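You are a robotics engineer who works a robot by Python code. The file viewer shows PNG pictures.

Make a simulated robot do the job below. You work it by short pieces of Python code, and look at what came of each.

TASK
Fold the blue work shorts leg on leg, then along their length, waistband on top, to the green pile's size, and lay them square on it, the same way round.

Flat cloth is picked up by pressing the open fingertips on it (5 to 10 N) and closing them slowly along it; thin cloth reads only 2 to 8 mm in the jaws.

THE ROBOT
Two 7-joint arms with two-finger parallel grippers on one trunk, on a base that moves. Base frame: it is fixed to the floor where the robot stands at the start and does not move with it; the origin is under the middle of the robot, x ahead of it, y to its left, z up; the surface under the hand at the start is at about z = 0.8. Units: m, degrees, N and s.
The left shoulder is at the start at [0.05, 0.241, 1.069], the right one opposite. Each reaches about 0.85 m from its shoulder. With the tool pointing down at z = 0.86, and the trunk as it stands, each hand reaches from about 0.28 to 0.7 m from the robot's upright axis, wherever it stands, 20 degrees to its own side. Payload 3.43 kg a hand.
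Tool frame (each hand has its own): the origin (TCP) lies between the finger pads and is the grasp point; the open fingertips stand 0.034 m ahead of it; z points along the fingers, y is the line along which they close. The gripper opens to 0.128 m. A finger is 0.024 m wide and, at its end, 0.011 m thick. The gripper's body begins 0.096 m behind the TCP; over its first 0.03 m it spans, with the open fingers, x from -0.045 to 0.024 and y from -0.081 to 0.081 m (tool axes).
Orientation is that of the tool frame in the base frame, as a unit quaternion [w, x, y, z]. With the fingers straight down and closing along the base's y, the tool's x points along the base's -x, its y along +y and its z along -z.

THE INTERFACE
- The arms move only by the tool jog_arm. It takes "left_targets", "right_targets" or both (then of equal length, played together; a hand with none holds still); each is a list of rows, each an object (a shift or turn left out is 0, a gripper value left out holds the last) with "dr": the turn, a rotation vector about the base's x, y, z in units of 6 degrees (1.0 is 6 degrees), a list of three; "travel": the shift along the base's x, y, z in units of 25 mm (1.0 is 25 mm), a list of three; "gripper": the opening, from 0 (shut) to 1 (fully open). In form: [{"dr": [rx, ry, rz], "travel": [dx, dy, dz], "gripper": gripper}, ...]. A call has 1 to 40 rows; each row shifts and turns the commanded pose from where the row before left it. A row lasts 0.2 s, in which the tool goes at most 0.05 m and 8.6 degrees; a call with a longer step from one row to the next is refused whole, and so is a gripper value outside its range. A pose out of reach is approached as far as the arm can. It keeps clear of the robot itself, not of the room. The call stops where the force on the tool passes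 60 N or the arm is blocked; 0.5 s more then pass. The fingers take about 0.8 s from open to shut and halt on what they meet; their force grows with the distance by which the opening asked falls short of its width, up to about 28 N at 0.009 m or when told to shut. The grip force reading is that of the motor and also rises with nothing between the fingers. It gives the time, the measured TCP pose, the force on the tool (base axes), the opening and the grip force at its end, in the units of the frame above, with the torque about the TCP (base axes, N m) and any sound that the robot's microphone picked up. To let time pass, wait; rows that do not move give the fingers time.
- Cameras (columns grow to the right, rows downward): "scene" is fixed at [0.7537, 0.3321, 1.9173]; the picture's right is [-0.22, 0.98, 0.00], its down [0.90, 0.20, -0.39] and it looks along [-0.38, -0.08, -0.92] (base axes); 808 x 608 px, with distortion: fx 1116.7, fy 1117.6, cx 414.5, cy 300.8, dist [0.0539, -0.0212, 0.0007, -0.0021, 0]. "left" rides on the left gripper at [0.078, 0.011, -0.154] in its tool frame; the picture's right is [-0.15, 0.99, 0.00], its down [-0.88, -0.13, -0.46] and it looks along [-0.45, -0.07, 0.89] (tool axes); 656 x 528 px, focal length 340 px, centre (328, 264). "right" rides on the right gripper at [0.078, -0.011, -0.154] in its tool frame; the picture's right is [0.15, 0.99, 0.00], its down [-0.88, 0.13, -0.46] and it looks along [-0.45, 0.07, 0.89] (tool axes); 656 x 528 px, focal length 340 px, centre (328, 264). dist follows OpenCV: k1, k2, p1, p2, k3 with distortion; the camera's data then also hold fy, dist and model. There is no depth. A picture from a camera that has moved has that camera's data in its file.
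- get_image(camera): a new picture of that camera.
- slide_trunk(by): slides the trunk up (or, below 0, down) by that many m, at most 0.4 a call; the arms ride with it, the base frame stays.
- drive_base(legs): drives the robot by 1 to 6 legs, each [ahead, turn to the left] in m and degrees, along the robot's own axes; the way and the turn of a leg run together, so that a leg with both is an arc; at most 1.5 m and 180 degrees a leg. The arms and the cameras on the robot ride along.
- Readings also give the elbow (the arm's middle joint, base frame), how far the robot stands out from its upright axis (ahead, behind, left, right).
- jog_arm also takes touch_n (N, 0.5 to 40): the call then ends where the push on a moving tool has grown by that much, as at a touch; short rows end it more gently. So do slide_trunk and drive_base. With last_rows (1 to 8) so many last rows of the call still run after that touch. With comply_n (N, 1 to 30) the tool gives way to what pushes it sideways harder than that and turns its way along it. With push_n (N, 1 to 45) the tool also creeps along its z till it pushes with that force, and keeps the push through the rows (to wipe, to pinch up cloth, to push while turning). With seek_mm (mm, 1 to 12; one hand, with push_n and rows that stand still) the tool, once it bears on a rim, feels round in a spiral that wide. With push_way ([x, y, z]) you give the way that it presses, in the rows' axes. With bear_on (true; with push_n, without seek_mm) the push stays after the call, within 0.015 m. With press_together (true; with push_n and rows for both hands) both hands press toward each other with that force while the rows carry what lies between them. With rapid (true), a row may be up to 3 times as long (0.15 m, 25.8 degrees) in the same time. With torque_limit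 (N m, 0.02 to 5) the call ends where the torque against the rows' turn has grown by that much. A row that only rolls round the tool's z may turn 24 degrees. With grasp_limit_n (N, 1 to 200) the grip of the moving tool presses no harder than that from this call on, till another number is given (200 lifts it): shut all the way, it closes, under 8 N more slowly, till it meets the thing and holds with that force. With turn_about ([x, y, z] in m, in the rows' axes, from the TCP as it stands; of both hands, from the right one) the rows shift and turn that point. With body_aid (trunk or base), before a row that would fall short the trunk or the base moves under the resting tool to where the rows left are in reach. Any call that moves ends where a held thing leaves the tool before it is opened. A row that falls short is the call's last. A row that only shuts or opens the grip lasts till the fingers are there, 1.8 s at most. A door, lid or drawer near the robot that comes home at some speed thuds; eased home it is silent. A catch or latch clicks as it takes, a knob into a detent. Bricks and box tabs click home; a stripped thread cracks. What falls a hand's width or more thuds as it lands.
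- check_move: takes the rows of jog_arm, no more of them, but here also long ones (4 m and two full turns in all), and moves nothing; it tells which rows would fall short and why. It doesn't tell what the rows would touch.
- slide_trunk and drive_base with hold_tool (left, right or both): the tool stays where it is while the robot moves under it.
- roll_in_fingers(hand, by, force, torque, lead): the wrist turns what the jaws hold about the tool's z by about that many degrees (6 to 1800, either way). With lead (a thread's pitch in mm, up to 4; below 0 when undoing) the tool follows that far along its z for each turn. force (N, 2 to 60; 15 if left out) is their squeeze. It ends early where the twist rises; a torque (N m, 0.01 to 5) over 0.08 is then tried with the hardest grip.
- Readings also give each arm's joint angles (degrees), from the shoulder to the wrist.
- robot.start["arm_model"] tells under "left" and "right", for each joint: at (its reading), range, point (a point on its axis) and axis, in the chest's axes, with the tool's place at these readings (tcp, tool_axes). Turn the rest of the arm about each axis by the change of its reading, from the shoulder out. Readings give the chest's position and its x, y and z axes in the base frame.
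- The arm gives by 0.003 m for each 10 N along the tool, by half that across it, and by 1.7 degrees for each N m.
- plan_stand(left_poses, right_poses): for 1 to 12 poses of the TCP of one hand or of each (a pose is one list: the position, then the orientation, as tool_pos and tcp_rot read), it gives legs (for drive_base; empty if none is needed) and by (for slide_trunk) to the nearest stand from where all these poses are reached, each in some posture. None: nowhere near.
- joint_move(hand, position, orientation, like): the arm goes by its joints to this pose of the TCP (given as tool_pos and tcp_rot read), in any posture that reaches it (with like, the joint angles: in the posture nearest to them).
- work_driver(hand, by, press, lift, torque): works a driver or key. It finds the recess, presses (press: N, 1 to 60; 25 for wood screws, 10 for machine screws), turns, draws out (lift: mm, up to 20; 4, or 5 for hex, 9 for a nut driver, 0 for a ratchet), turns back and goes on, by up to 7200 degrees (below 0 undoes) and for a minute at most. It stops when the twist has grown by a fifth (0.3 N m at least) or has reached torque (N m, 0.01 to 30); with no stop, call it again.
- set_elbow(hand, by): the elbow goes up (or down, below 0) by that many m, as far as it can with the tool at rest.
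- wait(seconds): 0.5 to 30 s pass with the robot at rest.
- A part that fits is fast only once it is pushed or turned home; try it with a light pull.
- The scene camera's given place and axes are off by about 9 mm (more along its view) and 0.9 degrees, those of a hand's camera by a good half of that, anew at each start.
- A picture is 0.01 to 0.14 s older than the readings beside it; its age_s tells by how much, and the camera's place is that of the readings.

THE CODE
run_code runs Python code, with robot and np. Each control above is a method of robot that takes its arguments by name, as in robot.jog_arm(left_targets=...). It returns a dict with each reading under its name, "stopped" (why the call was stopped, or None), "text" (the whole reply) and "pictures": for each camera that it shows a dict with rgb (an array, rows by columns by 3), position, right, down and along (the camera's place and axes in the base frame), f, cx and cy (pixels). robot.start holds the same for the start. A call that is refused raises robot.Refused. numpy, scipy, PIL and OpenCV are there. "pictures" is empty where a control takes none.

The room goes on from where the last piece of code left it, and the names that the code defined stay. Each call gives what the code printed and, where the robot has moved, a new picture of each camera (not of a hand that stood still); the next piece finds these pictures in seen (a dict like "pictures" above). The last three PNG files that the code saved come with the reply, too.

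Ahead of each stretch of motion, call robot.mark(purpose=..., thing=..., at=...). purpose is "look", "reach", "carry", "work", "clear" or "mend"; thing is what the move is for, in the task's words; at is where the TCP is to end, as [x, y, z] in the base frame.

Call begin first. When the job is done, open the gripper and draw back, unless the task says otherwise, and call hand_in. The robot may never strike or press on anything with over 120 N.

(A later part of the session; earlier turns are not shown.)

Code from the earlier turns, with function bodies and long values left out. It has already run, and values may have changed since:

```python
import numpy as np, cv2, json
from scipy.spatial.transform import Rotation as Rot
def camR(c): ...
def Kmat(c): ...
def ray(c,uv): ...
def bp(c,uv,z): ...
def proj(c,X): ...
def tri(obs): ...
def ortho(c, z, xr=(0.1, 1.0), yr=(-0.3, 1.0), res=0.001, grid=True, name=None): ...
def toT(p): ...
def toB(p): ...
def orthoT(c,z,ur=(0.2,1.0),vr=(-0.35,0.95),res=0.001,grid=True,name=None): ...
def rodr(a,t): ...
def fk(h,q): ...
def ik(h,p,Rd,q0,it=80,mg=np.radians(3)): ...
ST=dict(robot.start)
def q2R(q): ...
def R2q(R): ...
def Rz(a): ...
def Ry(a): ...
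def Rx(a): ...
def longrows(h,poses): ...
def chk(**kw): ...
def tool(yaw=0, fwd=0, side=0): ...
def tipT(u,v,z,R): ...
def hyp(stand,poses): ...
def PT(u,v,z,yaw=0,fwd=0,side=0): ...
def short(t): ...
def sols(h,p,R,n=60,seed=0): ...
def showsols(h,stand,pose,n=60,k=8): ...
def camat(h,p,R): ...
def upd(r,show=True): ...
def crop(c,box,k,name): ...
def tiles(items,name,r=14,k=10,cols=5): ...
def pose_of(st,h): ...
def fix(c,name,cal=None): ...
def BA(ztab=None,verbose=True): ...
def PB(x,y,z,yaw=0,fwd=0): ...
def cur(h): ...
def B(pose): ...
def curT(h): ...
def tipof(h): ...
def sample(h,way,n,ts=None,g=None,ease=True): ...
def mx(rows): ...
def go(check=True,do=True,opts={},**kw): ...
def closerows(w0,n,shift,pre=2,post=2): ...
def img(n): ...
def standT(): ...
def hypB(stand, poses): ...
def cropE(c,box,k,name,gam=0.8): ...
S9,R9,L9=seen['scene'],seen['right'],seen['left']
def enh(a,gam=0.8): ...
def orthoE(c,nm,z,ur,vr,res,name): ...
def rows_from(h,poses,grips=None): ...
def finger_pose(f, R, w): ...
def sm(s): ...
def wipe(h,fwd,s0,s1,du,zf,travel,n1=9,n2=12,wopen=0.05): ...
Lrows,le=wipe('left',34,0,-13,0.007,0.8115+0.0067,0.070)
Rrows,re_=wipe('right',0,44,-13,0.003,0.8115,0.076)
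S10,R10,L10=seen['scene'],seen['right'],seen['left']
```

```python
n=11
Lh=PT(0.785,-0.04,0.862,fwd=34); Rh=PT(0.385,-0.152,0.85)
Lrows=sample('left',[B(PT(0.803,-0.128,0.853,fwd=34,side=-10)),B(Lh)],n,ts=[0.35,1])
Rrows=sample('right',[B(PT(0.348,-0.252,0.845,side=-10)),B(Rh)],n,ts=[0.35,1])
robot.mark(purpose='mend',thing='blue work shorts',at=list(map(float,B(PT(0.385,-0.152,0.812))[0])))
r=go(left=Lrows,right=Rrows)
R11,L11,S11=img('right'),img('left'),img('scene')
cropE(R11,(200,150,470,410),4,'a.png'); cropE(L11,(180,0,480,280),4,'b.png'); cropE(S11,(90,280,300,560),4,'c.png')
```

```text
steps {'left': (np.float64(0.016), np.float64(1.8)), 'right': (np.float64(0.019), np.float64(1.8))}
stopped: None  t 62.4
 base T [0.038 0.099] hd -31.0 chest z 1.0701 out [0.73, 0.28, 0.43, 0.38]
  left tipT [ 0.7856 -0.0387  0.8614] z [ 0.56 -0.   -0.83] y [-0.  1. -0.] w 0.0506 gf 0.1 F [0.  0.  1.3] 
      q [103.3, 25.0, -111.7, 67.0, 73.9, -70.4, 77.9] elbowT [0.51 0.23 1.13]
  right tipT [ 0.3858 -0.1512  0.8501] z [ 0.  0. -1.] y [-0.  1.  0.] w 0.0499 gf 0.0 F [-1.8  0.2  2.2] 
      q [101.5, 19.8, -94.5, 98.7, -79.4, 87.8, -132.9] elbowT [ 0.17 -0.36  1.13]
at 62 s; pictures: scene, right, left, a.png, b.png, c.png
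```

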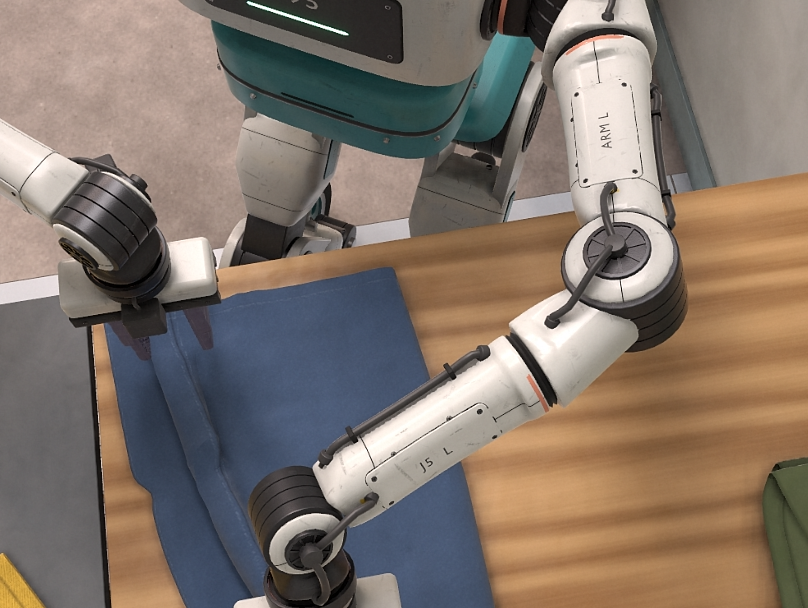

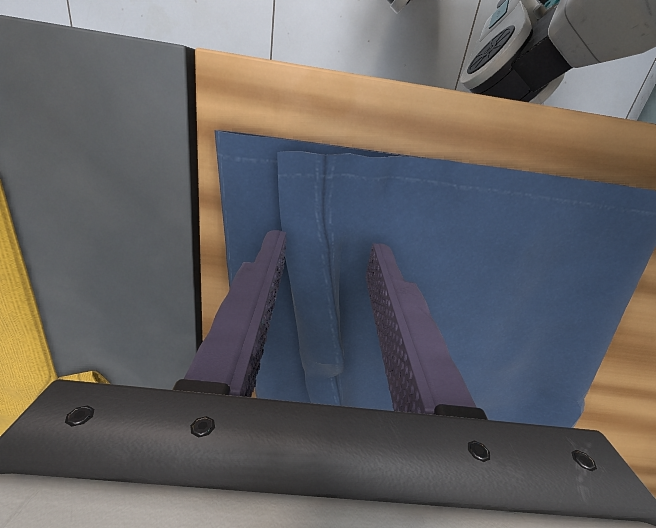

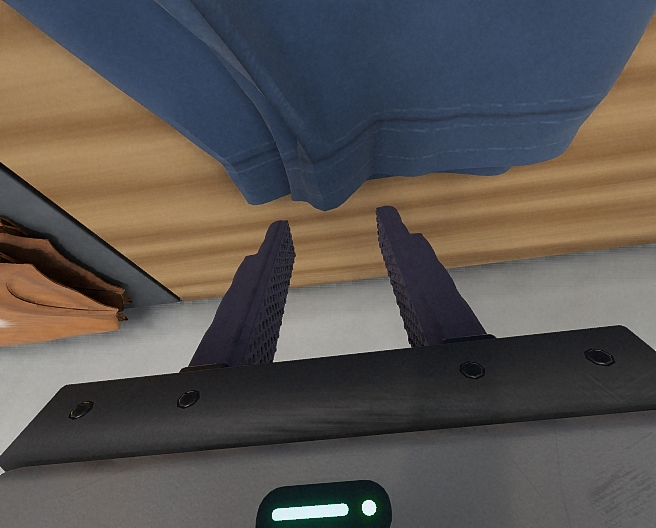

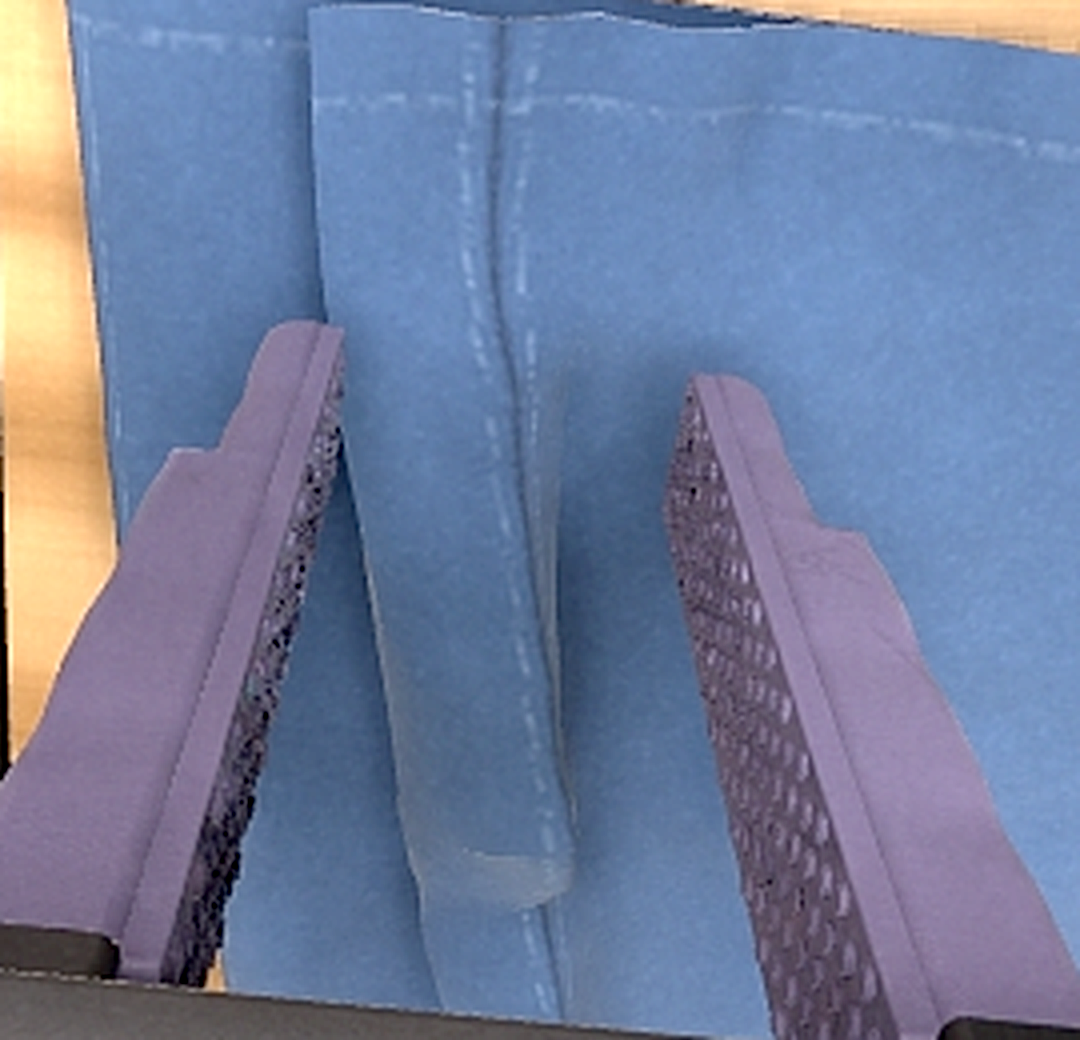

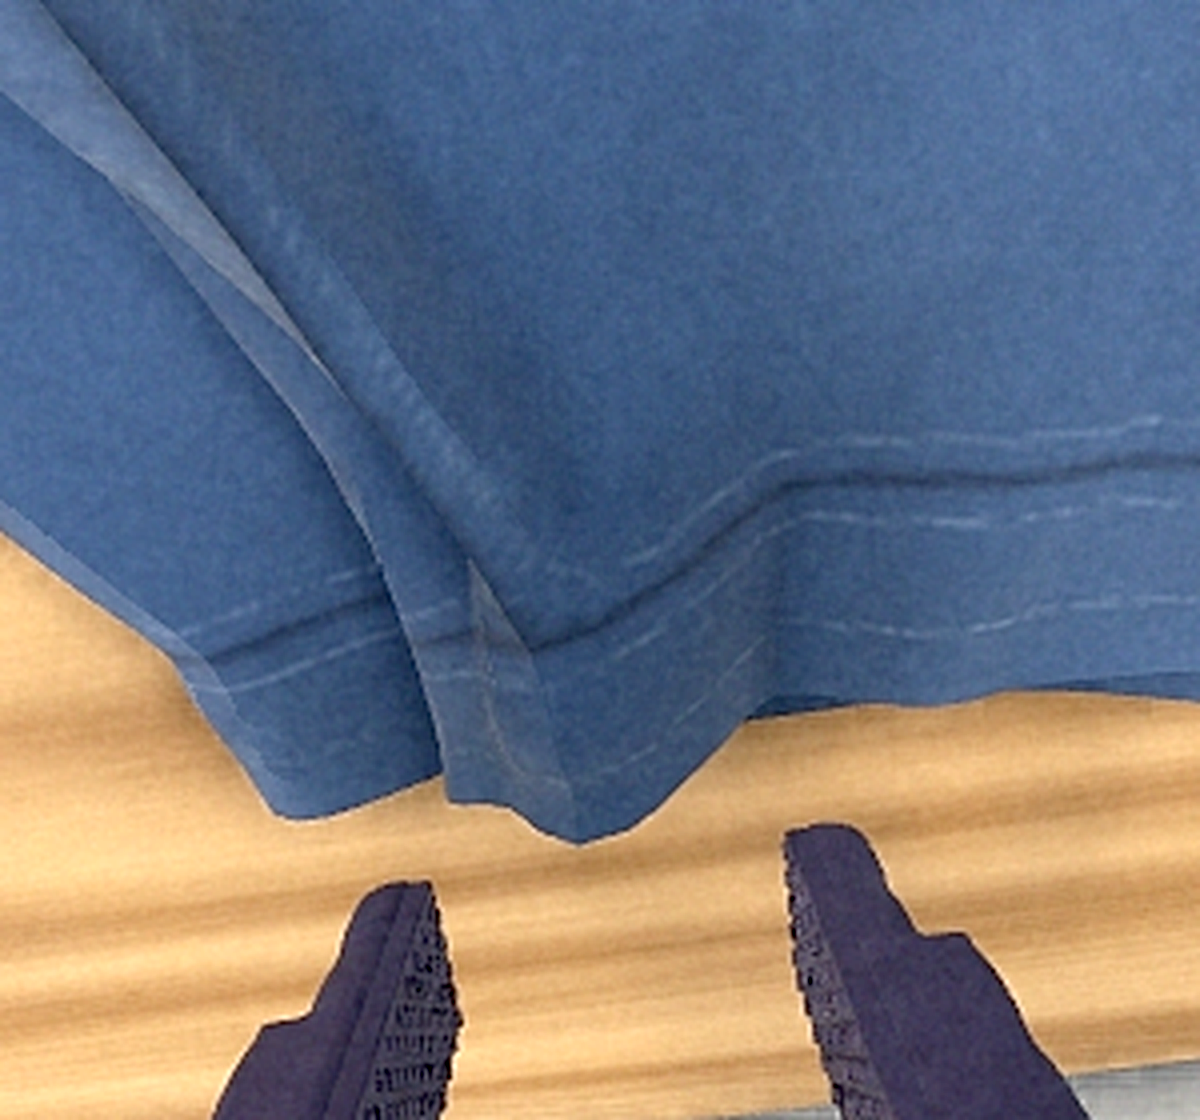

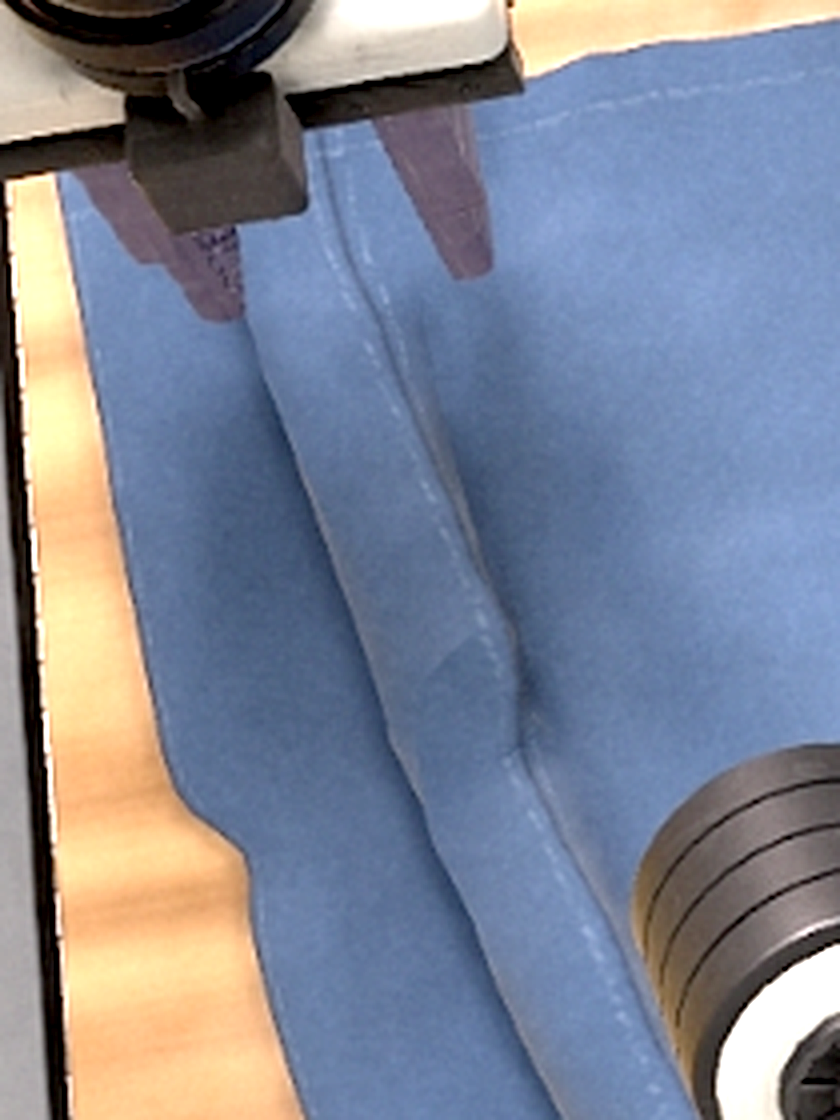

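```python
def T3(*obs):
    X,e=tri([(fix(c,nm),np.array(uv)-0.37) for nm,c,uv in obs]); return np.round(toT(X),4),np.round(np.abs(e).max(),1)
for n,a,b in[('hem extreme',(456.2,268.7),(277.5,152)),('seam hem',(515,281.2),(325.7,155)),('seam stitch',(508,301.2),(324.2,175.7)),('lower corner',(385.5,238.7),(215.3,130.3)),('hump',(540,280.5),(350,153.5))]:
    print(n,T3(('right',R10,a),('right',R11,b)))
print('lip notch',T3(('right',R11,(343.7,366.2)),('scene',S11,(219.5,442.5))))
print('seam notch',T3(('right',R11,(336.2,376.2)),('scene',S11,(221.2,467.5))))
for n,a,b in[('apex edge',(507.5,250.7),(325,210.7)),('apex seam',(533,194.2),(312.5,163)),('extreme',(455.5,225),(292.5,200)),('kink',(632.5,149.2),(376.2,121.2)),('lower',(402.5,172.5),(233.7,165.7)),('extreme seam',(473,180),(283,161))]:
    print(n,T3(('left',L10,a),('left',L11,b)))
# seam line: intersect right-camera rays with the scene camera's seam curve
from scipy.optimize import minimize_scalar
def curve_tri(nm1,c1,uvs,nm2,c2,poly):
    poly=np.array(poly,float); d=np.vstack([np.linspace(poly[i],poly[i+1],40) for i in range(len(poly)-1)])
    for uv in uvs:
        zs=np.arange(0.795,0.86,0.0005); X=np.array([bp(fix(c1,nm1),uv,z)[0] for z in zs]); P=proj(fix(c2,nm2),X)
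        e=np.linalg.norm(P[:,None]-d[None],axis=2).min(1); i=e.argmin(); print('  ',np.round(toT(X[i]),4),round(e[i],1))
sc=lambda l:[(90+x/4-.37,280+y/4-.37) for x,y in l]; rc=lambda l:[(200+x/4-.37,150+y/4-.37) for x,y in l]; r0=lambda l:[(350+x/4-.37,200+y/4-.37) for x,y in l]
print('seam R11/R10');curve_tri('right',R11,rc([(493,200),(500,300),(517,400),(527,500),(540,600),(555,700)]),'right',R10,r0([(660,325),(632,405),(600,480),(583,550),(577,650),(565,770),(558,870)]))
print('seam R11/S');curve_tri('right',R11,rc([(493,200),(500,300),(517,400),(527,500),(540,600),(555,700)]),'scene',S11,sc([(322,130),(335,220),(380,330),(425,440),(470,540),(505,620)]))
print('extreme R11/S');curve_tri('right',R11,rc([(350,480),(372,590),(392,720),(410,850)]),'scene',S11,sc([(245,315),(290,440),(335,570),(390,740),(430,830)]))
```

```text
hem extreme (array([ 0.3357, -0.189 ,  0.8142]), np.float64(0.6))
seam hem (array([ 0.3326, -0.1595,  0.8204]), np.float64(0.0))
seam stitch (array([ 0.345 , -0.1587,  0.8207]), np.float64(0.1))
lower corner (array([ 0.3305, -0.2308,  0.8029]), np.float64(0.3))
hump (array([ 0.3311, -0.145 ,  0.8144]), np.float64(1.2))
lip notch (array([ 0.4896, -0.1228,  0.829 ]), np.float64(0.3))
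seam notch (array([ 0.5117, -0.1253,  0.8181]), np.float64(0.2))
apex edge (array([ 0.7965, -0.0442,  0.8358]), np.float64(0.1))
apex seam (array([ 0.7581, -0.0459,  0.8312]), np.float64(0.4))
extreme (array([ 0.8046, -0.0672,  0.8161]), np.float64(0.3))
kink (array([ 0.7553, -0.0067,  0.8085]), np.float64(0.1))
lower (array([ 0.7729, -0.0987,  0.8077]), np.float64(0.4))
extreme seam (array([ 0.7702, -0.0656,  0.8134]), np.float64(0.3))
seam R11/R10
   [ 0.3611 -0.1571  0.818 ] 0.1
   [ 0.378  -0.1537  0.818 ] 0.2
   [ 0.3965 -0.1481  0.8165] 0.3
   [ 0.4155 -0.1435  0.8175] 0.1
   [ 0.4376 -0.1377  0.8155] 2.3
   [ 0.4754 -0.1283  0.795 ] 19.8
seam R11/S
   [ 0.3591 -0.1573  0.825 ] 0.1
   [ 0.37   -0.1546  0.84  ] 0.0
   [ 0.3773 -0.1511  0.8595] 0.3
   [ 0.3929 -0.1474  0.8595] 0.8
   [ 0.4506 -0.1353  0.795 ] 0.2
   [ 0.471  -0.1292  0.801 ] 0.2
extreme R11/S
   [ 0.4196 -0.176   0.8105] 0.1
   [ 0.4527 -0.1701  0.7955] 0.1
   [ 0.4857 -0.1626  0.795 ] 1.0
   [ 0.5151 -0.155   0.8025] 0.1
at 62 s; pictures: none, as the robot has not moved
```

```python
Lg=PT(0.783,-0.043,0.811+0.0067,fwd=34); Rg=PT(0.357,-0.157,0.808)
Lrows=sample('left',[B(PT(0.784,-0.043,0.84,fwd=34)),B(Lg)],7)+closerows(0.05,9,[0,0,0],pre=1)
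Rrows=sample('right',[B(PT(0.361,-0.156,0.832)),B(Rg)],7)+closerows(0.05,9,[0,0,0],pre=1)
robot.mark(purpose='mend',thing='blue work shorts',at=list(map(float,B(Rg)[0])))
r=go(left=Lrows,right=Rrows)
R12,L12,S12=img('right'),img('left'),img('scene')
cropE(R12,(200,150,470,410),4,'a.png'); cropE(L12,(180,40,480,320),4,'b.png')
```

```text
Traceback (most recent call last):
  File "code36", line 6, in <module>
    r=go(left=Lrows,right=Rrows)
  File "code16", line 28, in go
    print('steps',{h:mx(v) for h,v in kw.items()})
                     ~~^^^
  File "code16", line 25, in mx
    def mx(rows): return round(max(np.linalg.norm(r['travel']) for r in rows)*0.025,3),round(max(np.linalg.norm(r['dr']) for r in rows)*6,1)
                               ~~~^^^^^^^^^^^^^^^^^^^^^^^^^^^^^^^^^^^^^^^^^^^
  File "code16", line 25, in <genexpr>
    def mx(rows): return round(max(np.linalg.norm(r['travel']) for r in rows)*0.025,3),round(max(np.linalg.norm(r['dr']) for r in rows)*6,1)
                                                  ~^^^^^^^^^^
KeyError: 'travel'
at 62 s; pictures: none, as the robot has not moved
```

```python
def mx(rows): return float(round(max(np.linalg.norm(r.get('travel',0)) for r in rows)*0.025,3)),float(round(max(np.linalg.norm(r.get('dr',0)) for r in rows)*6,1))
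r=go(left=Lrows,right=Rrows)
R12,L12,S12=img('right'),img('left'),img('scene')
cropE(R12,(200,150,470,410),4,'a.png'); cropE(L12,(180,40,480,320),4,'b.png')
```

```text
steps {'left': (0.008, 0.0), 'right': (0.01, 0.1)}
stopped: None  t 78.2
 base T [0.038 0.099] hd -31.0 chest z 1.0707 out [0.72, 0.28, 0.42, 0.41]
  left tipT [ 0.7827 -0.0434  0.8179] z [ 0.56 -0.   -0.83] y [-0.  1. -0.] w 0.0032 gf 28.0 F [ 1.4 -0.4  2.3] 
      q [99.6, 23.8, -114.0, 66.6, 71.6, -66.7, 81.5] elbowT [0.51 0.22 1.11]
  right tipT [ 0.3565 -0.1573  0.8081] z [ 0. -0. -1.] y [ 0.  1. -0.] w 0.0042 gf 27.9 F [-0.2  0.8  2.7] 
      q [97.8, 24.3, -97.4, 106.9, -84.4, 83.9, -129.0] elbowT [ 0.15 -0.38  1.11]
at 78 s; pictures: scene, right, left, a.png, b.png
```

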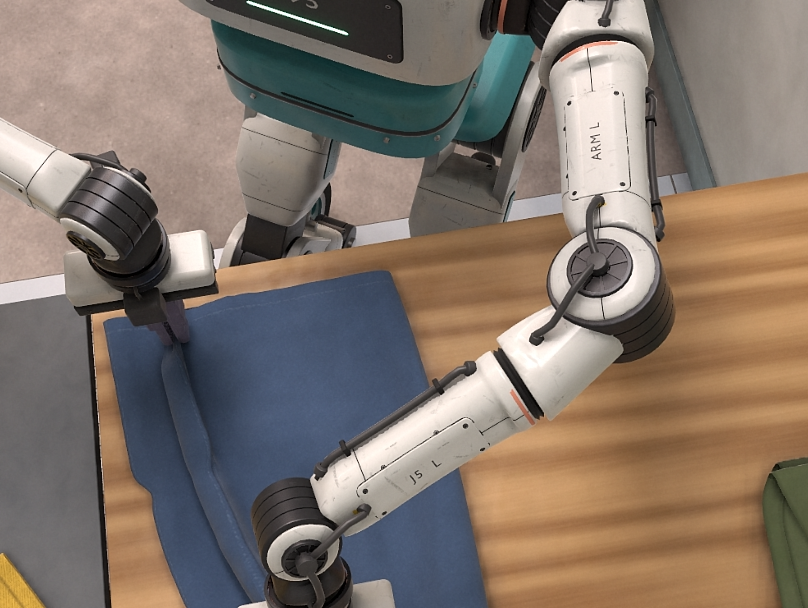

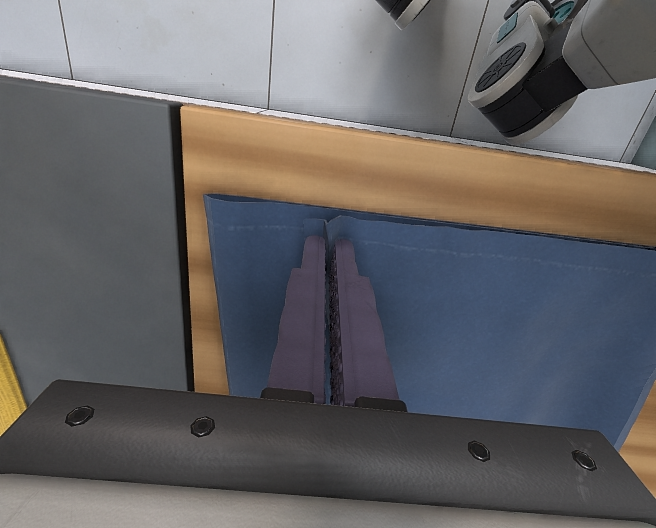

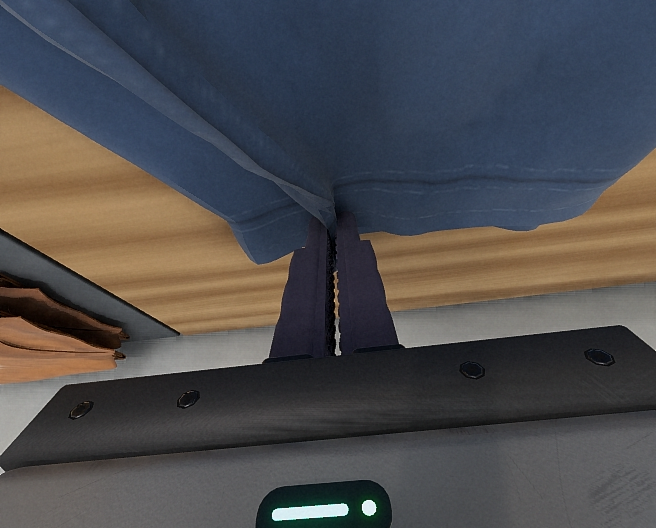

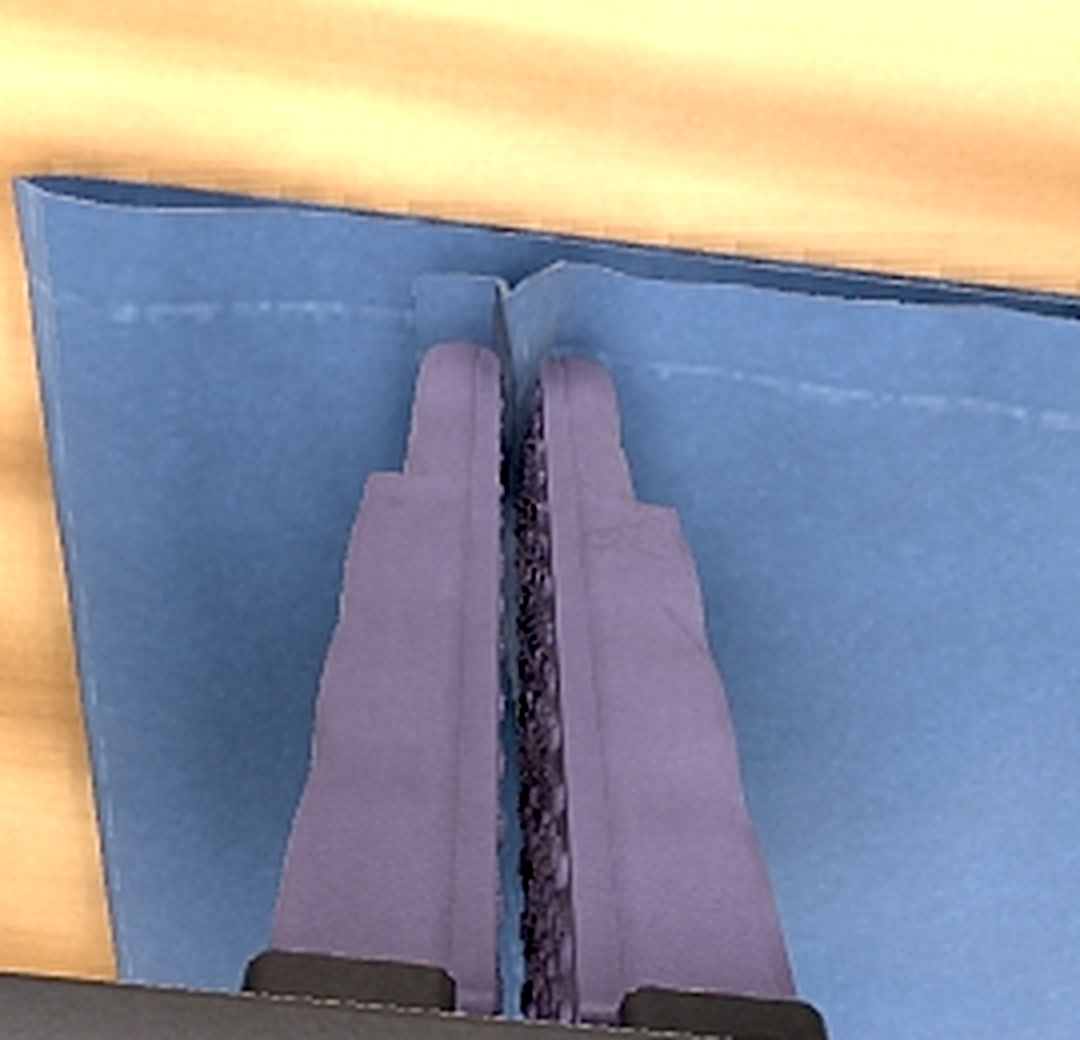

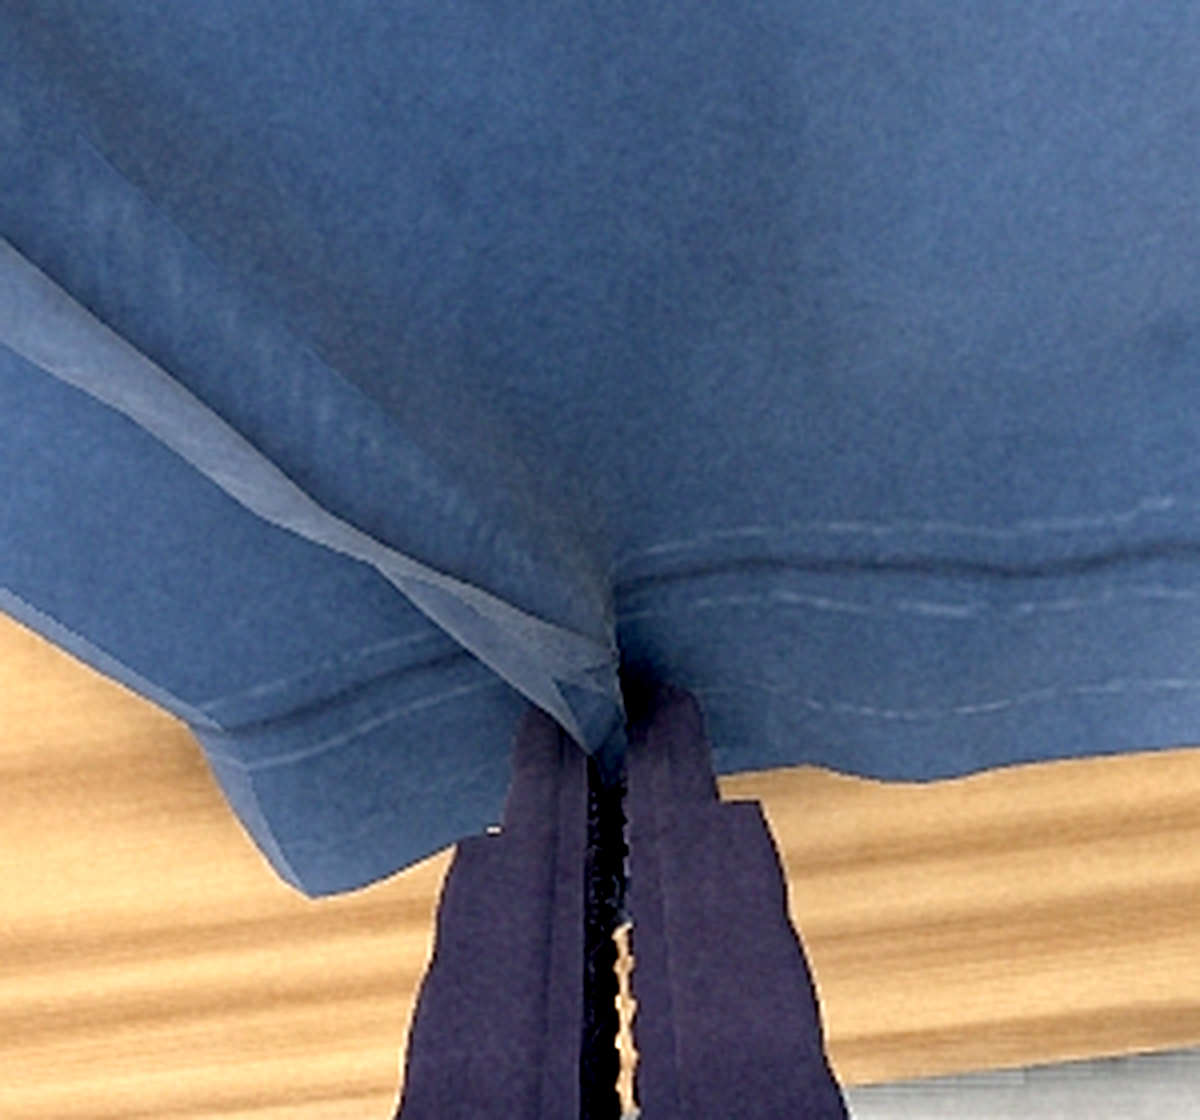

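```python
n=14
Le=PT(0.794,-0.083,0.824,fwd=34,side=5); Re=PT(0.354,-0.213,0.821,side=35)
Lrows=sample('left',[B(PT(0.787,-0.056,0.85,fwd=34,side=2)),B(PT(0.792,-0.077,0.848,fwd=34,side=4)),B(Le)],n,ts=[0.35,0.68,1])
Rrows=sample('right',[B(PT(0.356,-0.175,0.852,side=12)),B(PT(0.355,-0.205,0.85,side=25)),B(Re)],n,ts=[0.35,0.68,1])
robot.mark(purpose='mend',thing='blue work shorts',at=list(map(float,B(Re)[0])))
r=go(left=Lrows,right=Rrows)
R13,L13,S13=img('right'),img('left'),img('scene')
orthoE(S13,'scene',0.81,(0.27,0.72),(-0.3,0.2),0.0005,'a.png')
orthoE(L13,'left',0.812,(0.6,0.9),(-0.25,0.2),0.0004,'b.png')
cropE(R13,(220,170,520,410),4,'c.png')
```

```text
steps {'left': (0.008, 0.6), 'right': (0.012, 3.7)}
stopped: None  t 81.5
 base T [0.038 0.099] hd -31.0 chest z 1.0703 out [0.75, 0.28, 0.35, 0.51]
  left tipT [ 0.7939 -0.084   0.8242] z [ 0.56  0.07 -0.83] y [0.   1.   0.09] w 0.0032 gf 28.2 F [-1.4  0.8  2.2] 
      q [95.7, 10.2, -111.4, 45.1, 74.3, -70.7, 70.7] elbowT [0.49 0.15 1.09]
  right tipT [ 0.3545 -0.2124  0.8206] z [-0.    0.58 -0.82] y [0.   0.82 0.58] w 0.0042 gf 28.2 F [2.9 2.5 3.7] 
      q [83.9, 44.0, -86.5, 90.3, -60.0, 80.8, -167.7] elbowT [ 0.06 -0.43  1.05]
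at 82 s; pictures: scene, right, left, a.png, b.png, c.png
```

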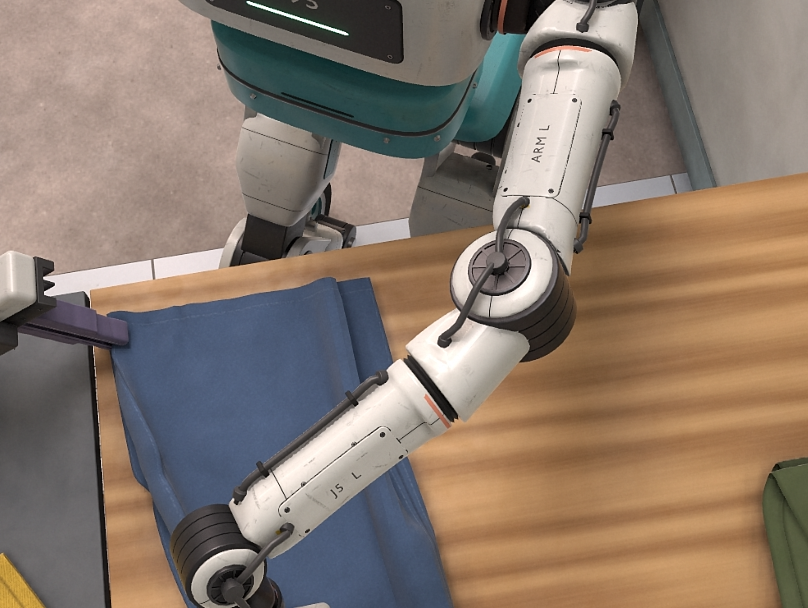

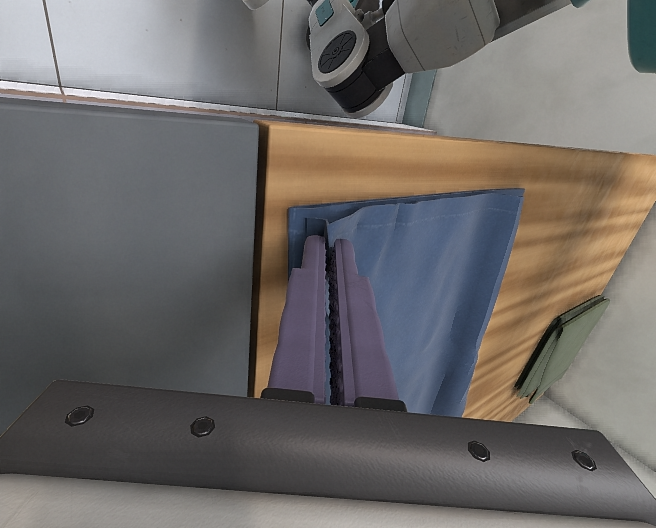

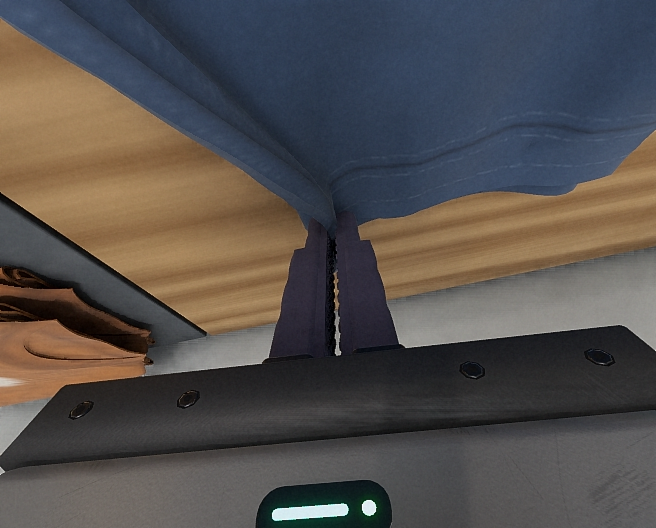

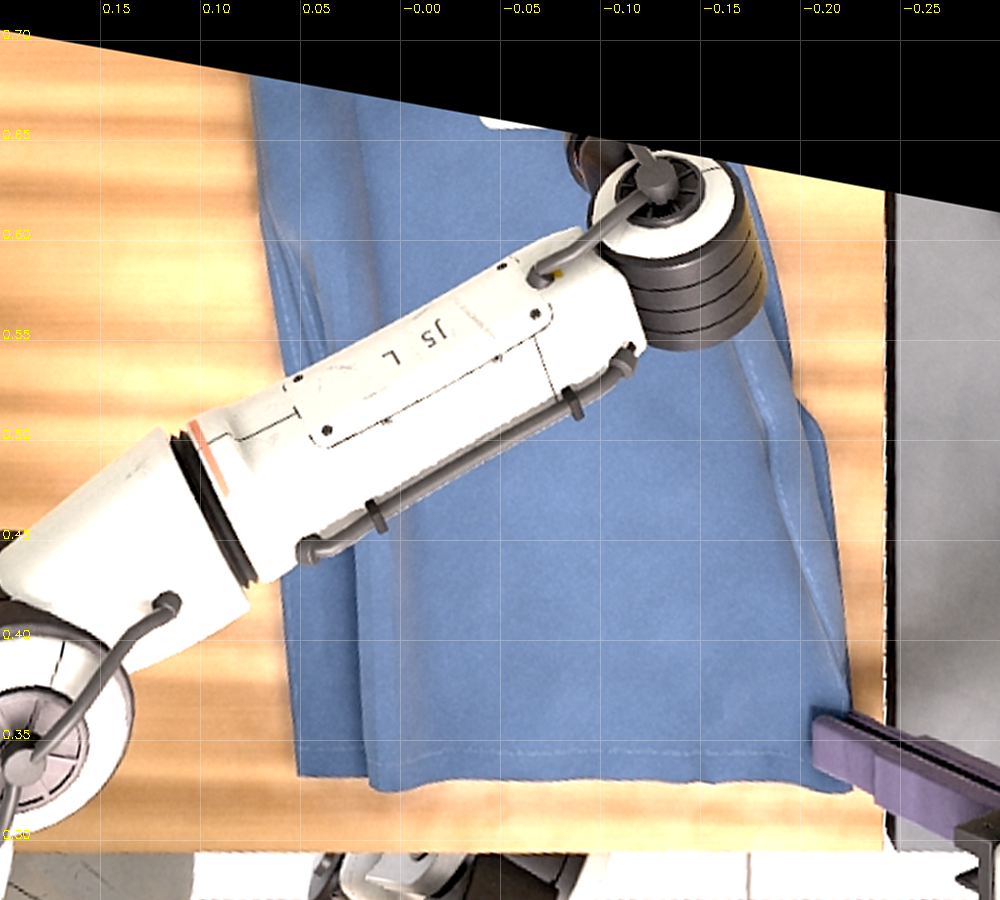

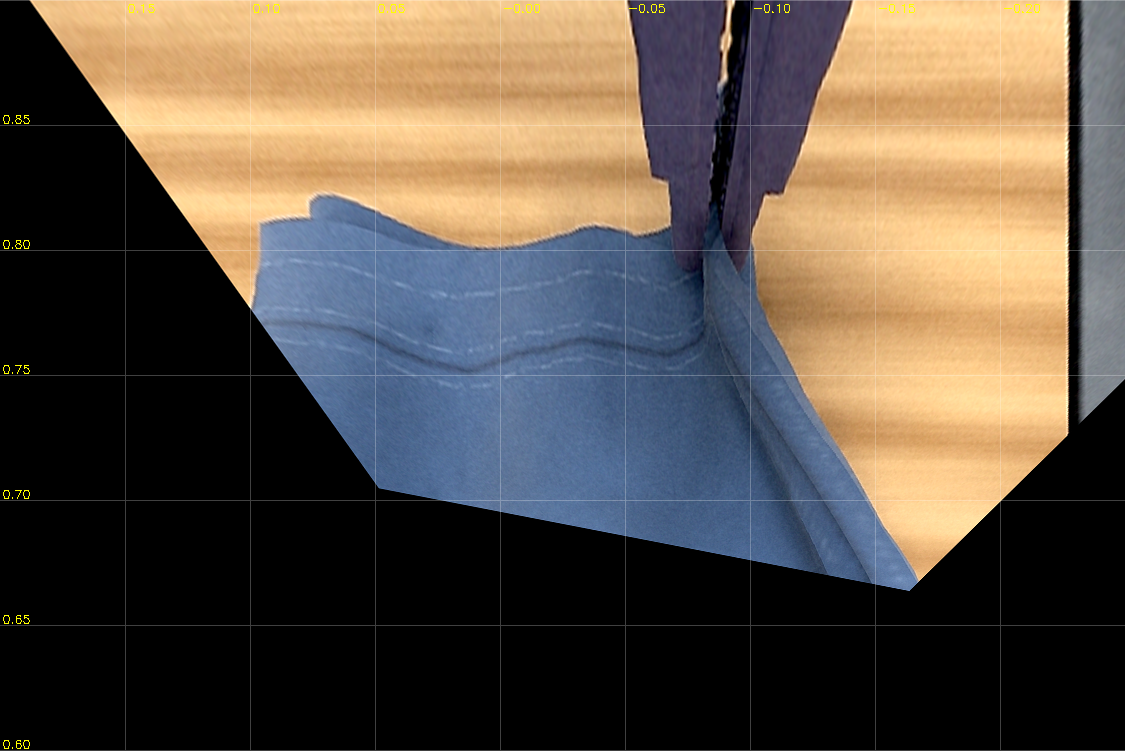

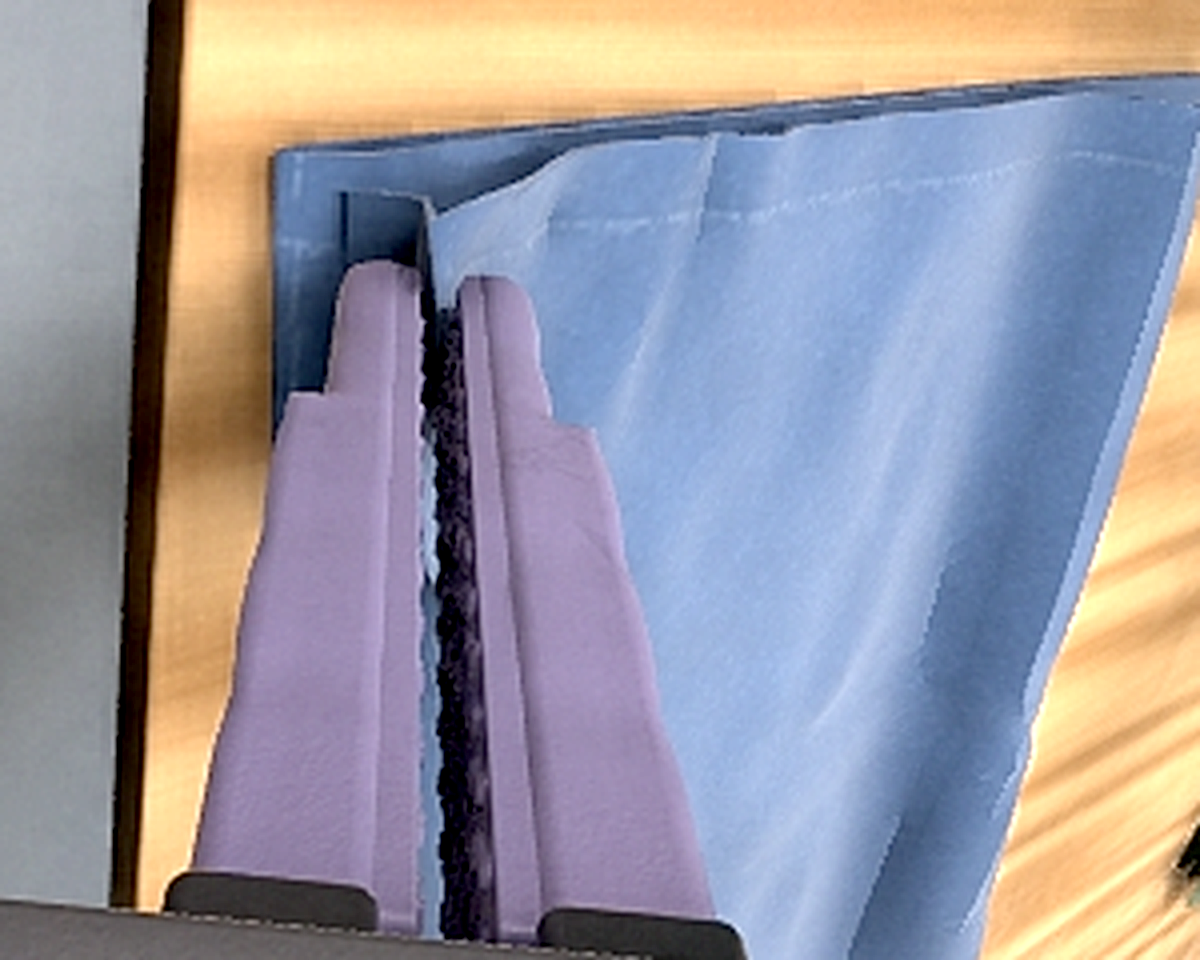

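```python
cropE(R13,(420,175,540,275),10,'a.png',gam=0.9)
cropE(S13,(300,260,470,608),4,'b.png',gam=0.9)
cropE(L13,(420,0,656,230),5,'c.png',gam=0.9)
```

```text
at 82 s; pictures: a.png, b.png, c.png
```

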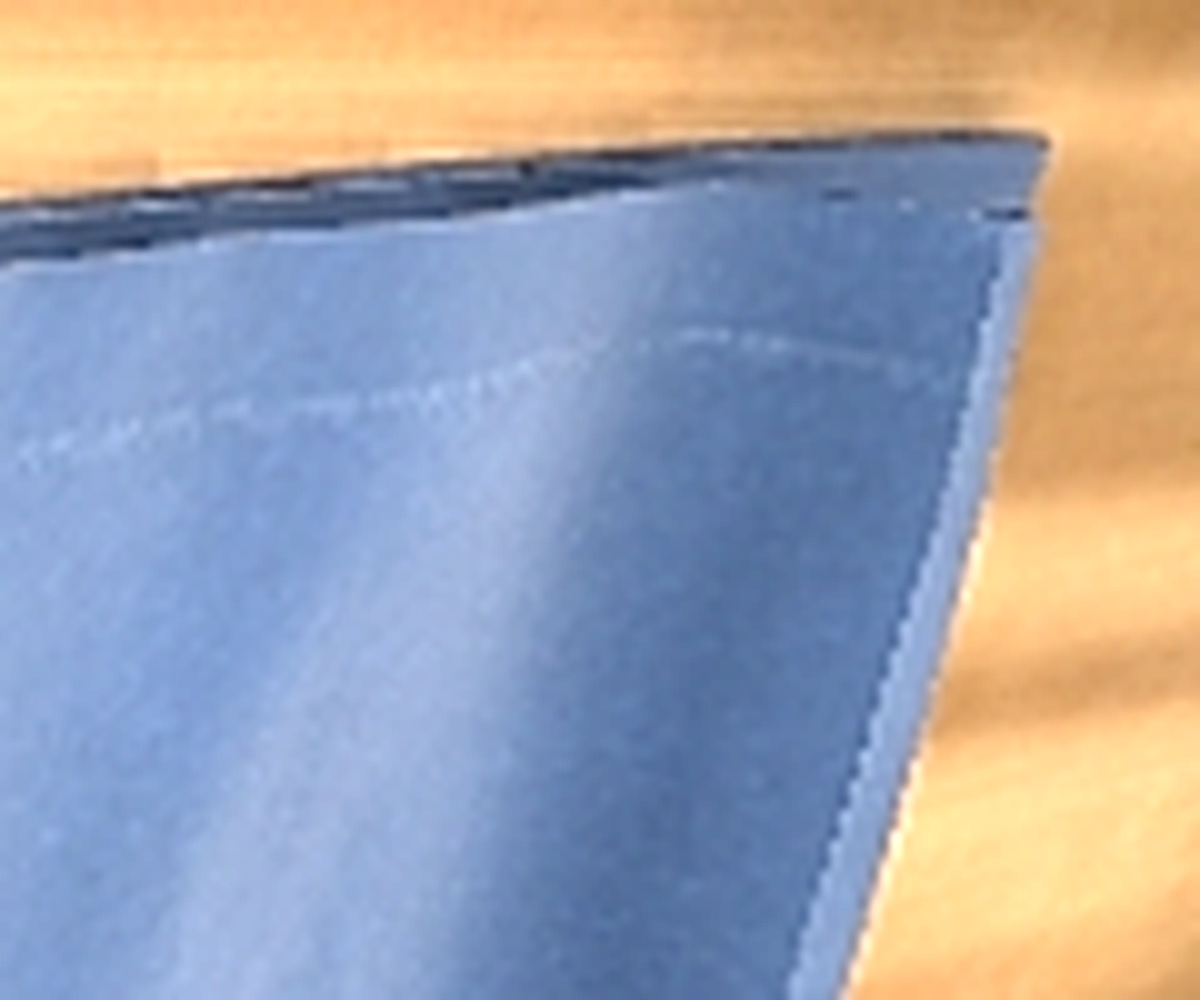

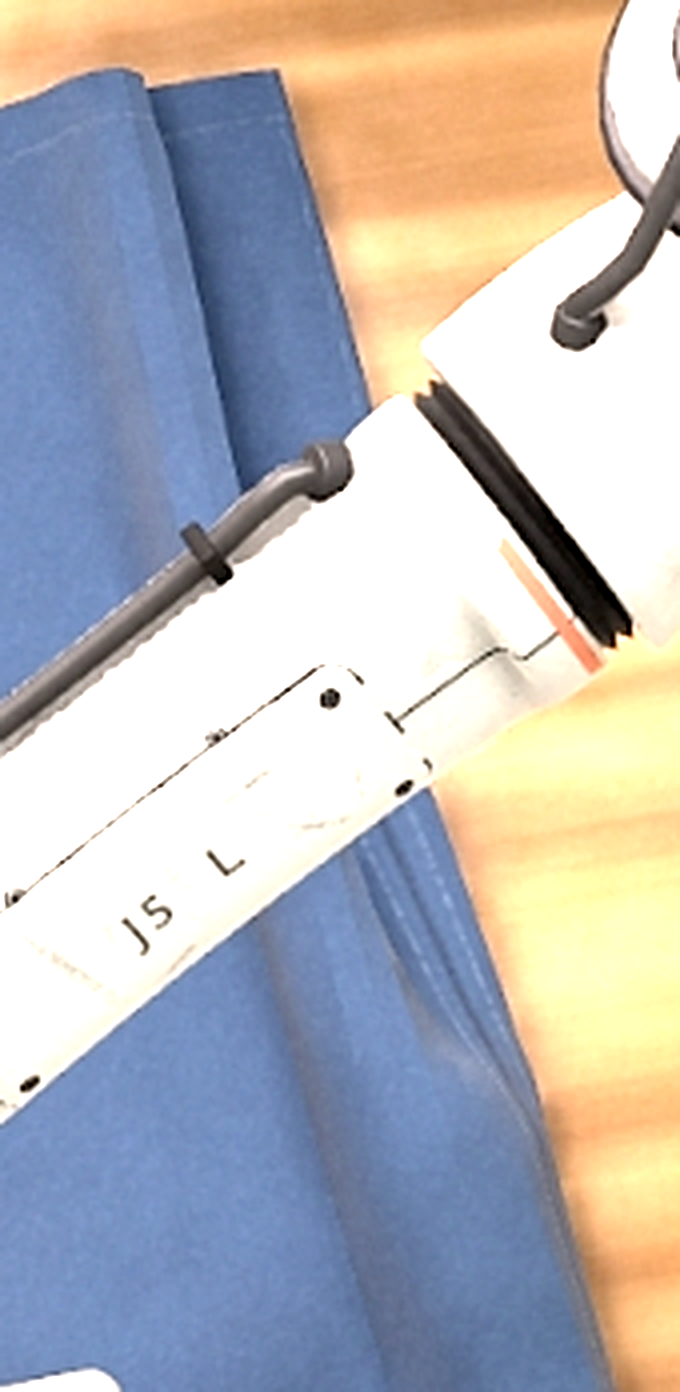

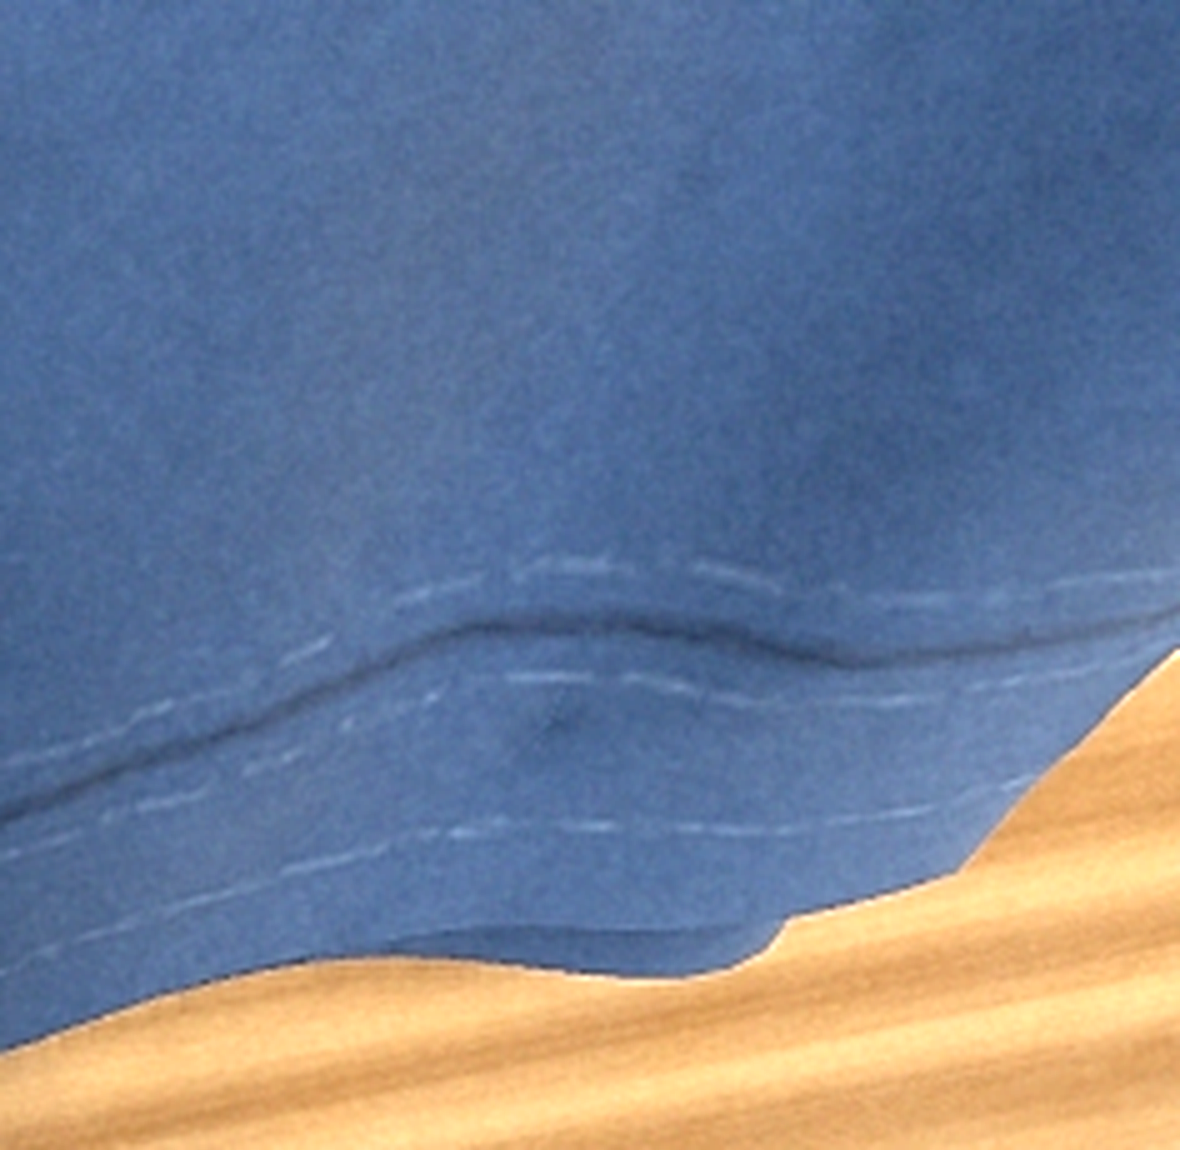

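```python
n=20
La=PT(0.795,0.085,0.968,fwd=34); Ra=PT(0.352,0.085,1.083,side=28)
Lrows=sample('left',[B(PT(0.795,-0.04,0.895,fwd=34,side=4)),B(PT(0.795,0.02,0.943,fwd=34,side=2)),B(La)],n,ts=[0.36,0.7,1])
Rrows=sample('right',[B(PT(0.353,-0.135,0.95,side=33)),B(PT(0.352,-0.025,1.04,side=30)),B(Ra)],n,ts=[0.36,0.7,1])
robot.mark(purpose='mend',thing='blue work shorts',at=list(map(float,B(Ra)[0])))
r=go(left=Lrows,right=Rrows)
R14,L14,S14=img('right'),img('left'),img('scene')
cropE(S14,(250,150,540,600),3,'a.png'); cropE(R14,(200,110,420,400),4,'b.png')
```

```text
steps {'left': (0.015, 0.4), 'right': (0.029, 0.6)}
stopped: None  t 86.1
 base T [0.038 0.099] hd -31.0 chest z 1.0703 out [0.67, 0.28, 0.52, 0.3]
  left tipT [0.7948 0.0863 0.9683] z [ 0.56  0.   -0.83] y [0.   1.   0.01] w 0.0032 gf 28.4 F [-2.4 -0.4  1.3] 
      q [116.9, 44.9, -109.5, 81.0, 77.3, -78.6, 66.3] elbowT [0.5  0.35 1.17]
  right tipT [0.3516 0.0853 1.0826] z [ 0.    0.47 -0.88] y [0.   0.88 0.47] w 0.0042 gf 28.1 F [ 2.8 -0.8  1. ] 
      q [119.5, 4.4, -75.9, 86.1, -46.3, 82.3, -120.1] elbowT [ 0.19 -0.28  1.23]
at 87 s; pictures: scene, right, left, a.png, b.png
```

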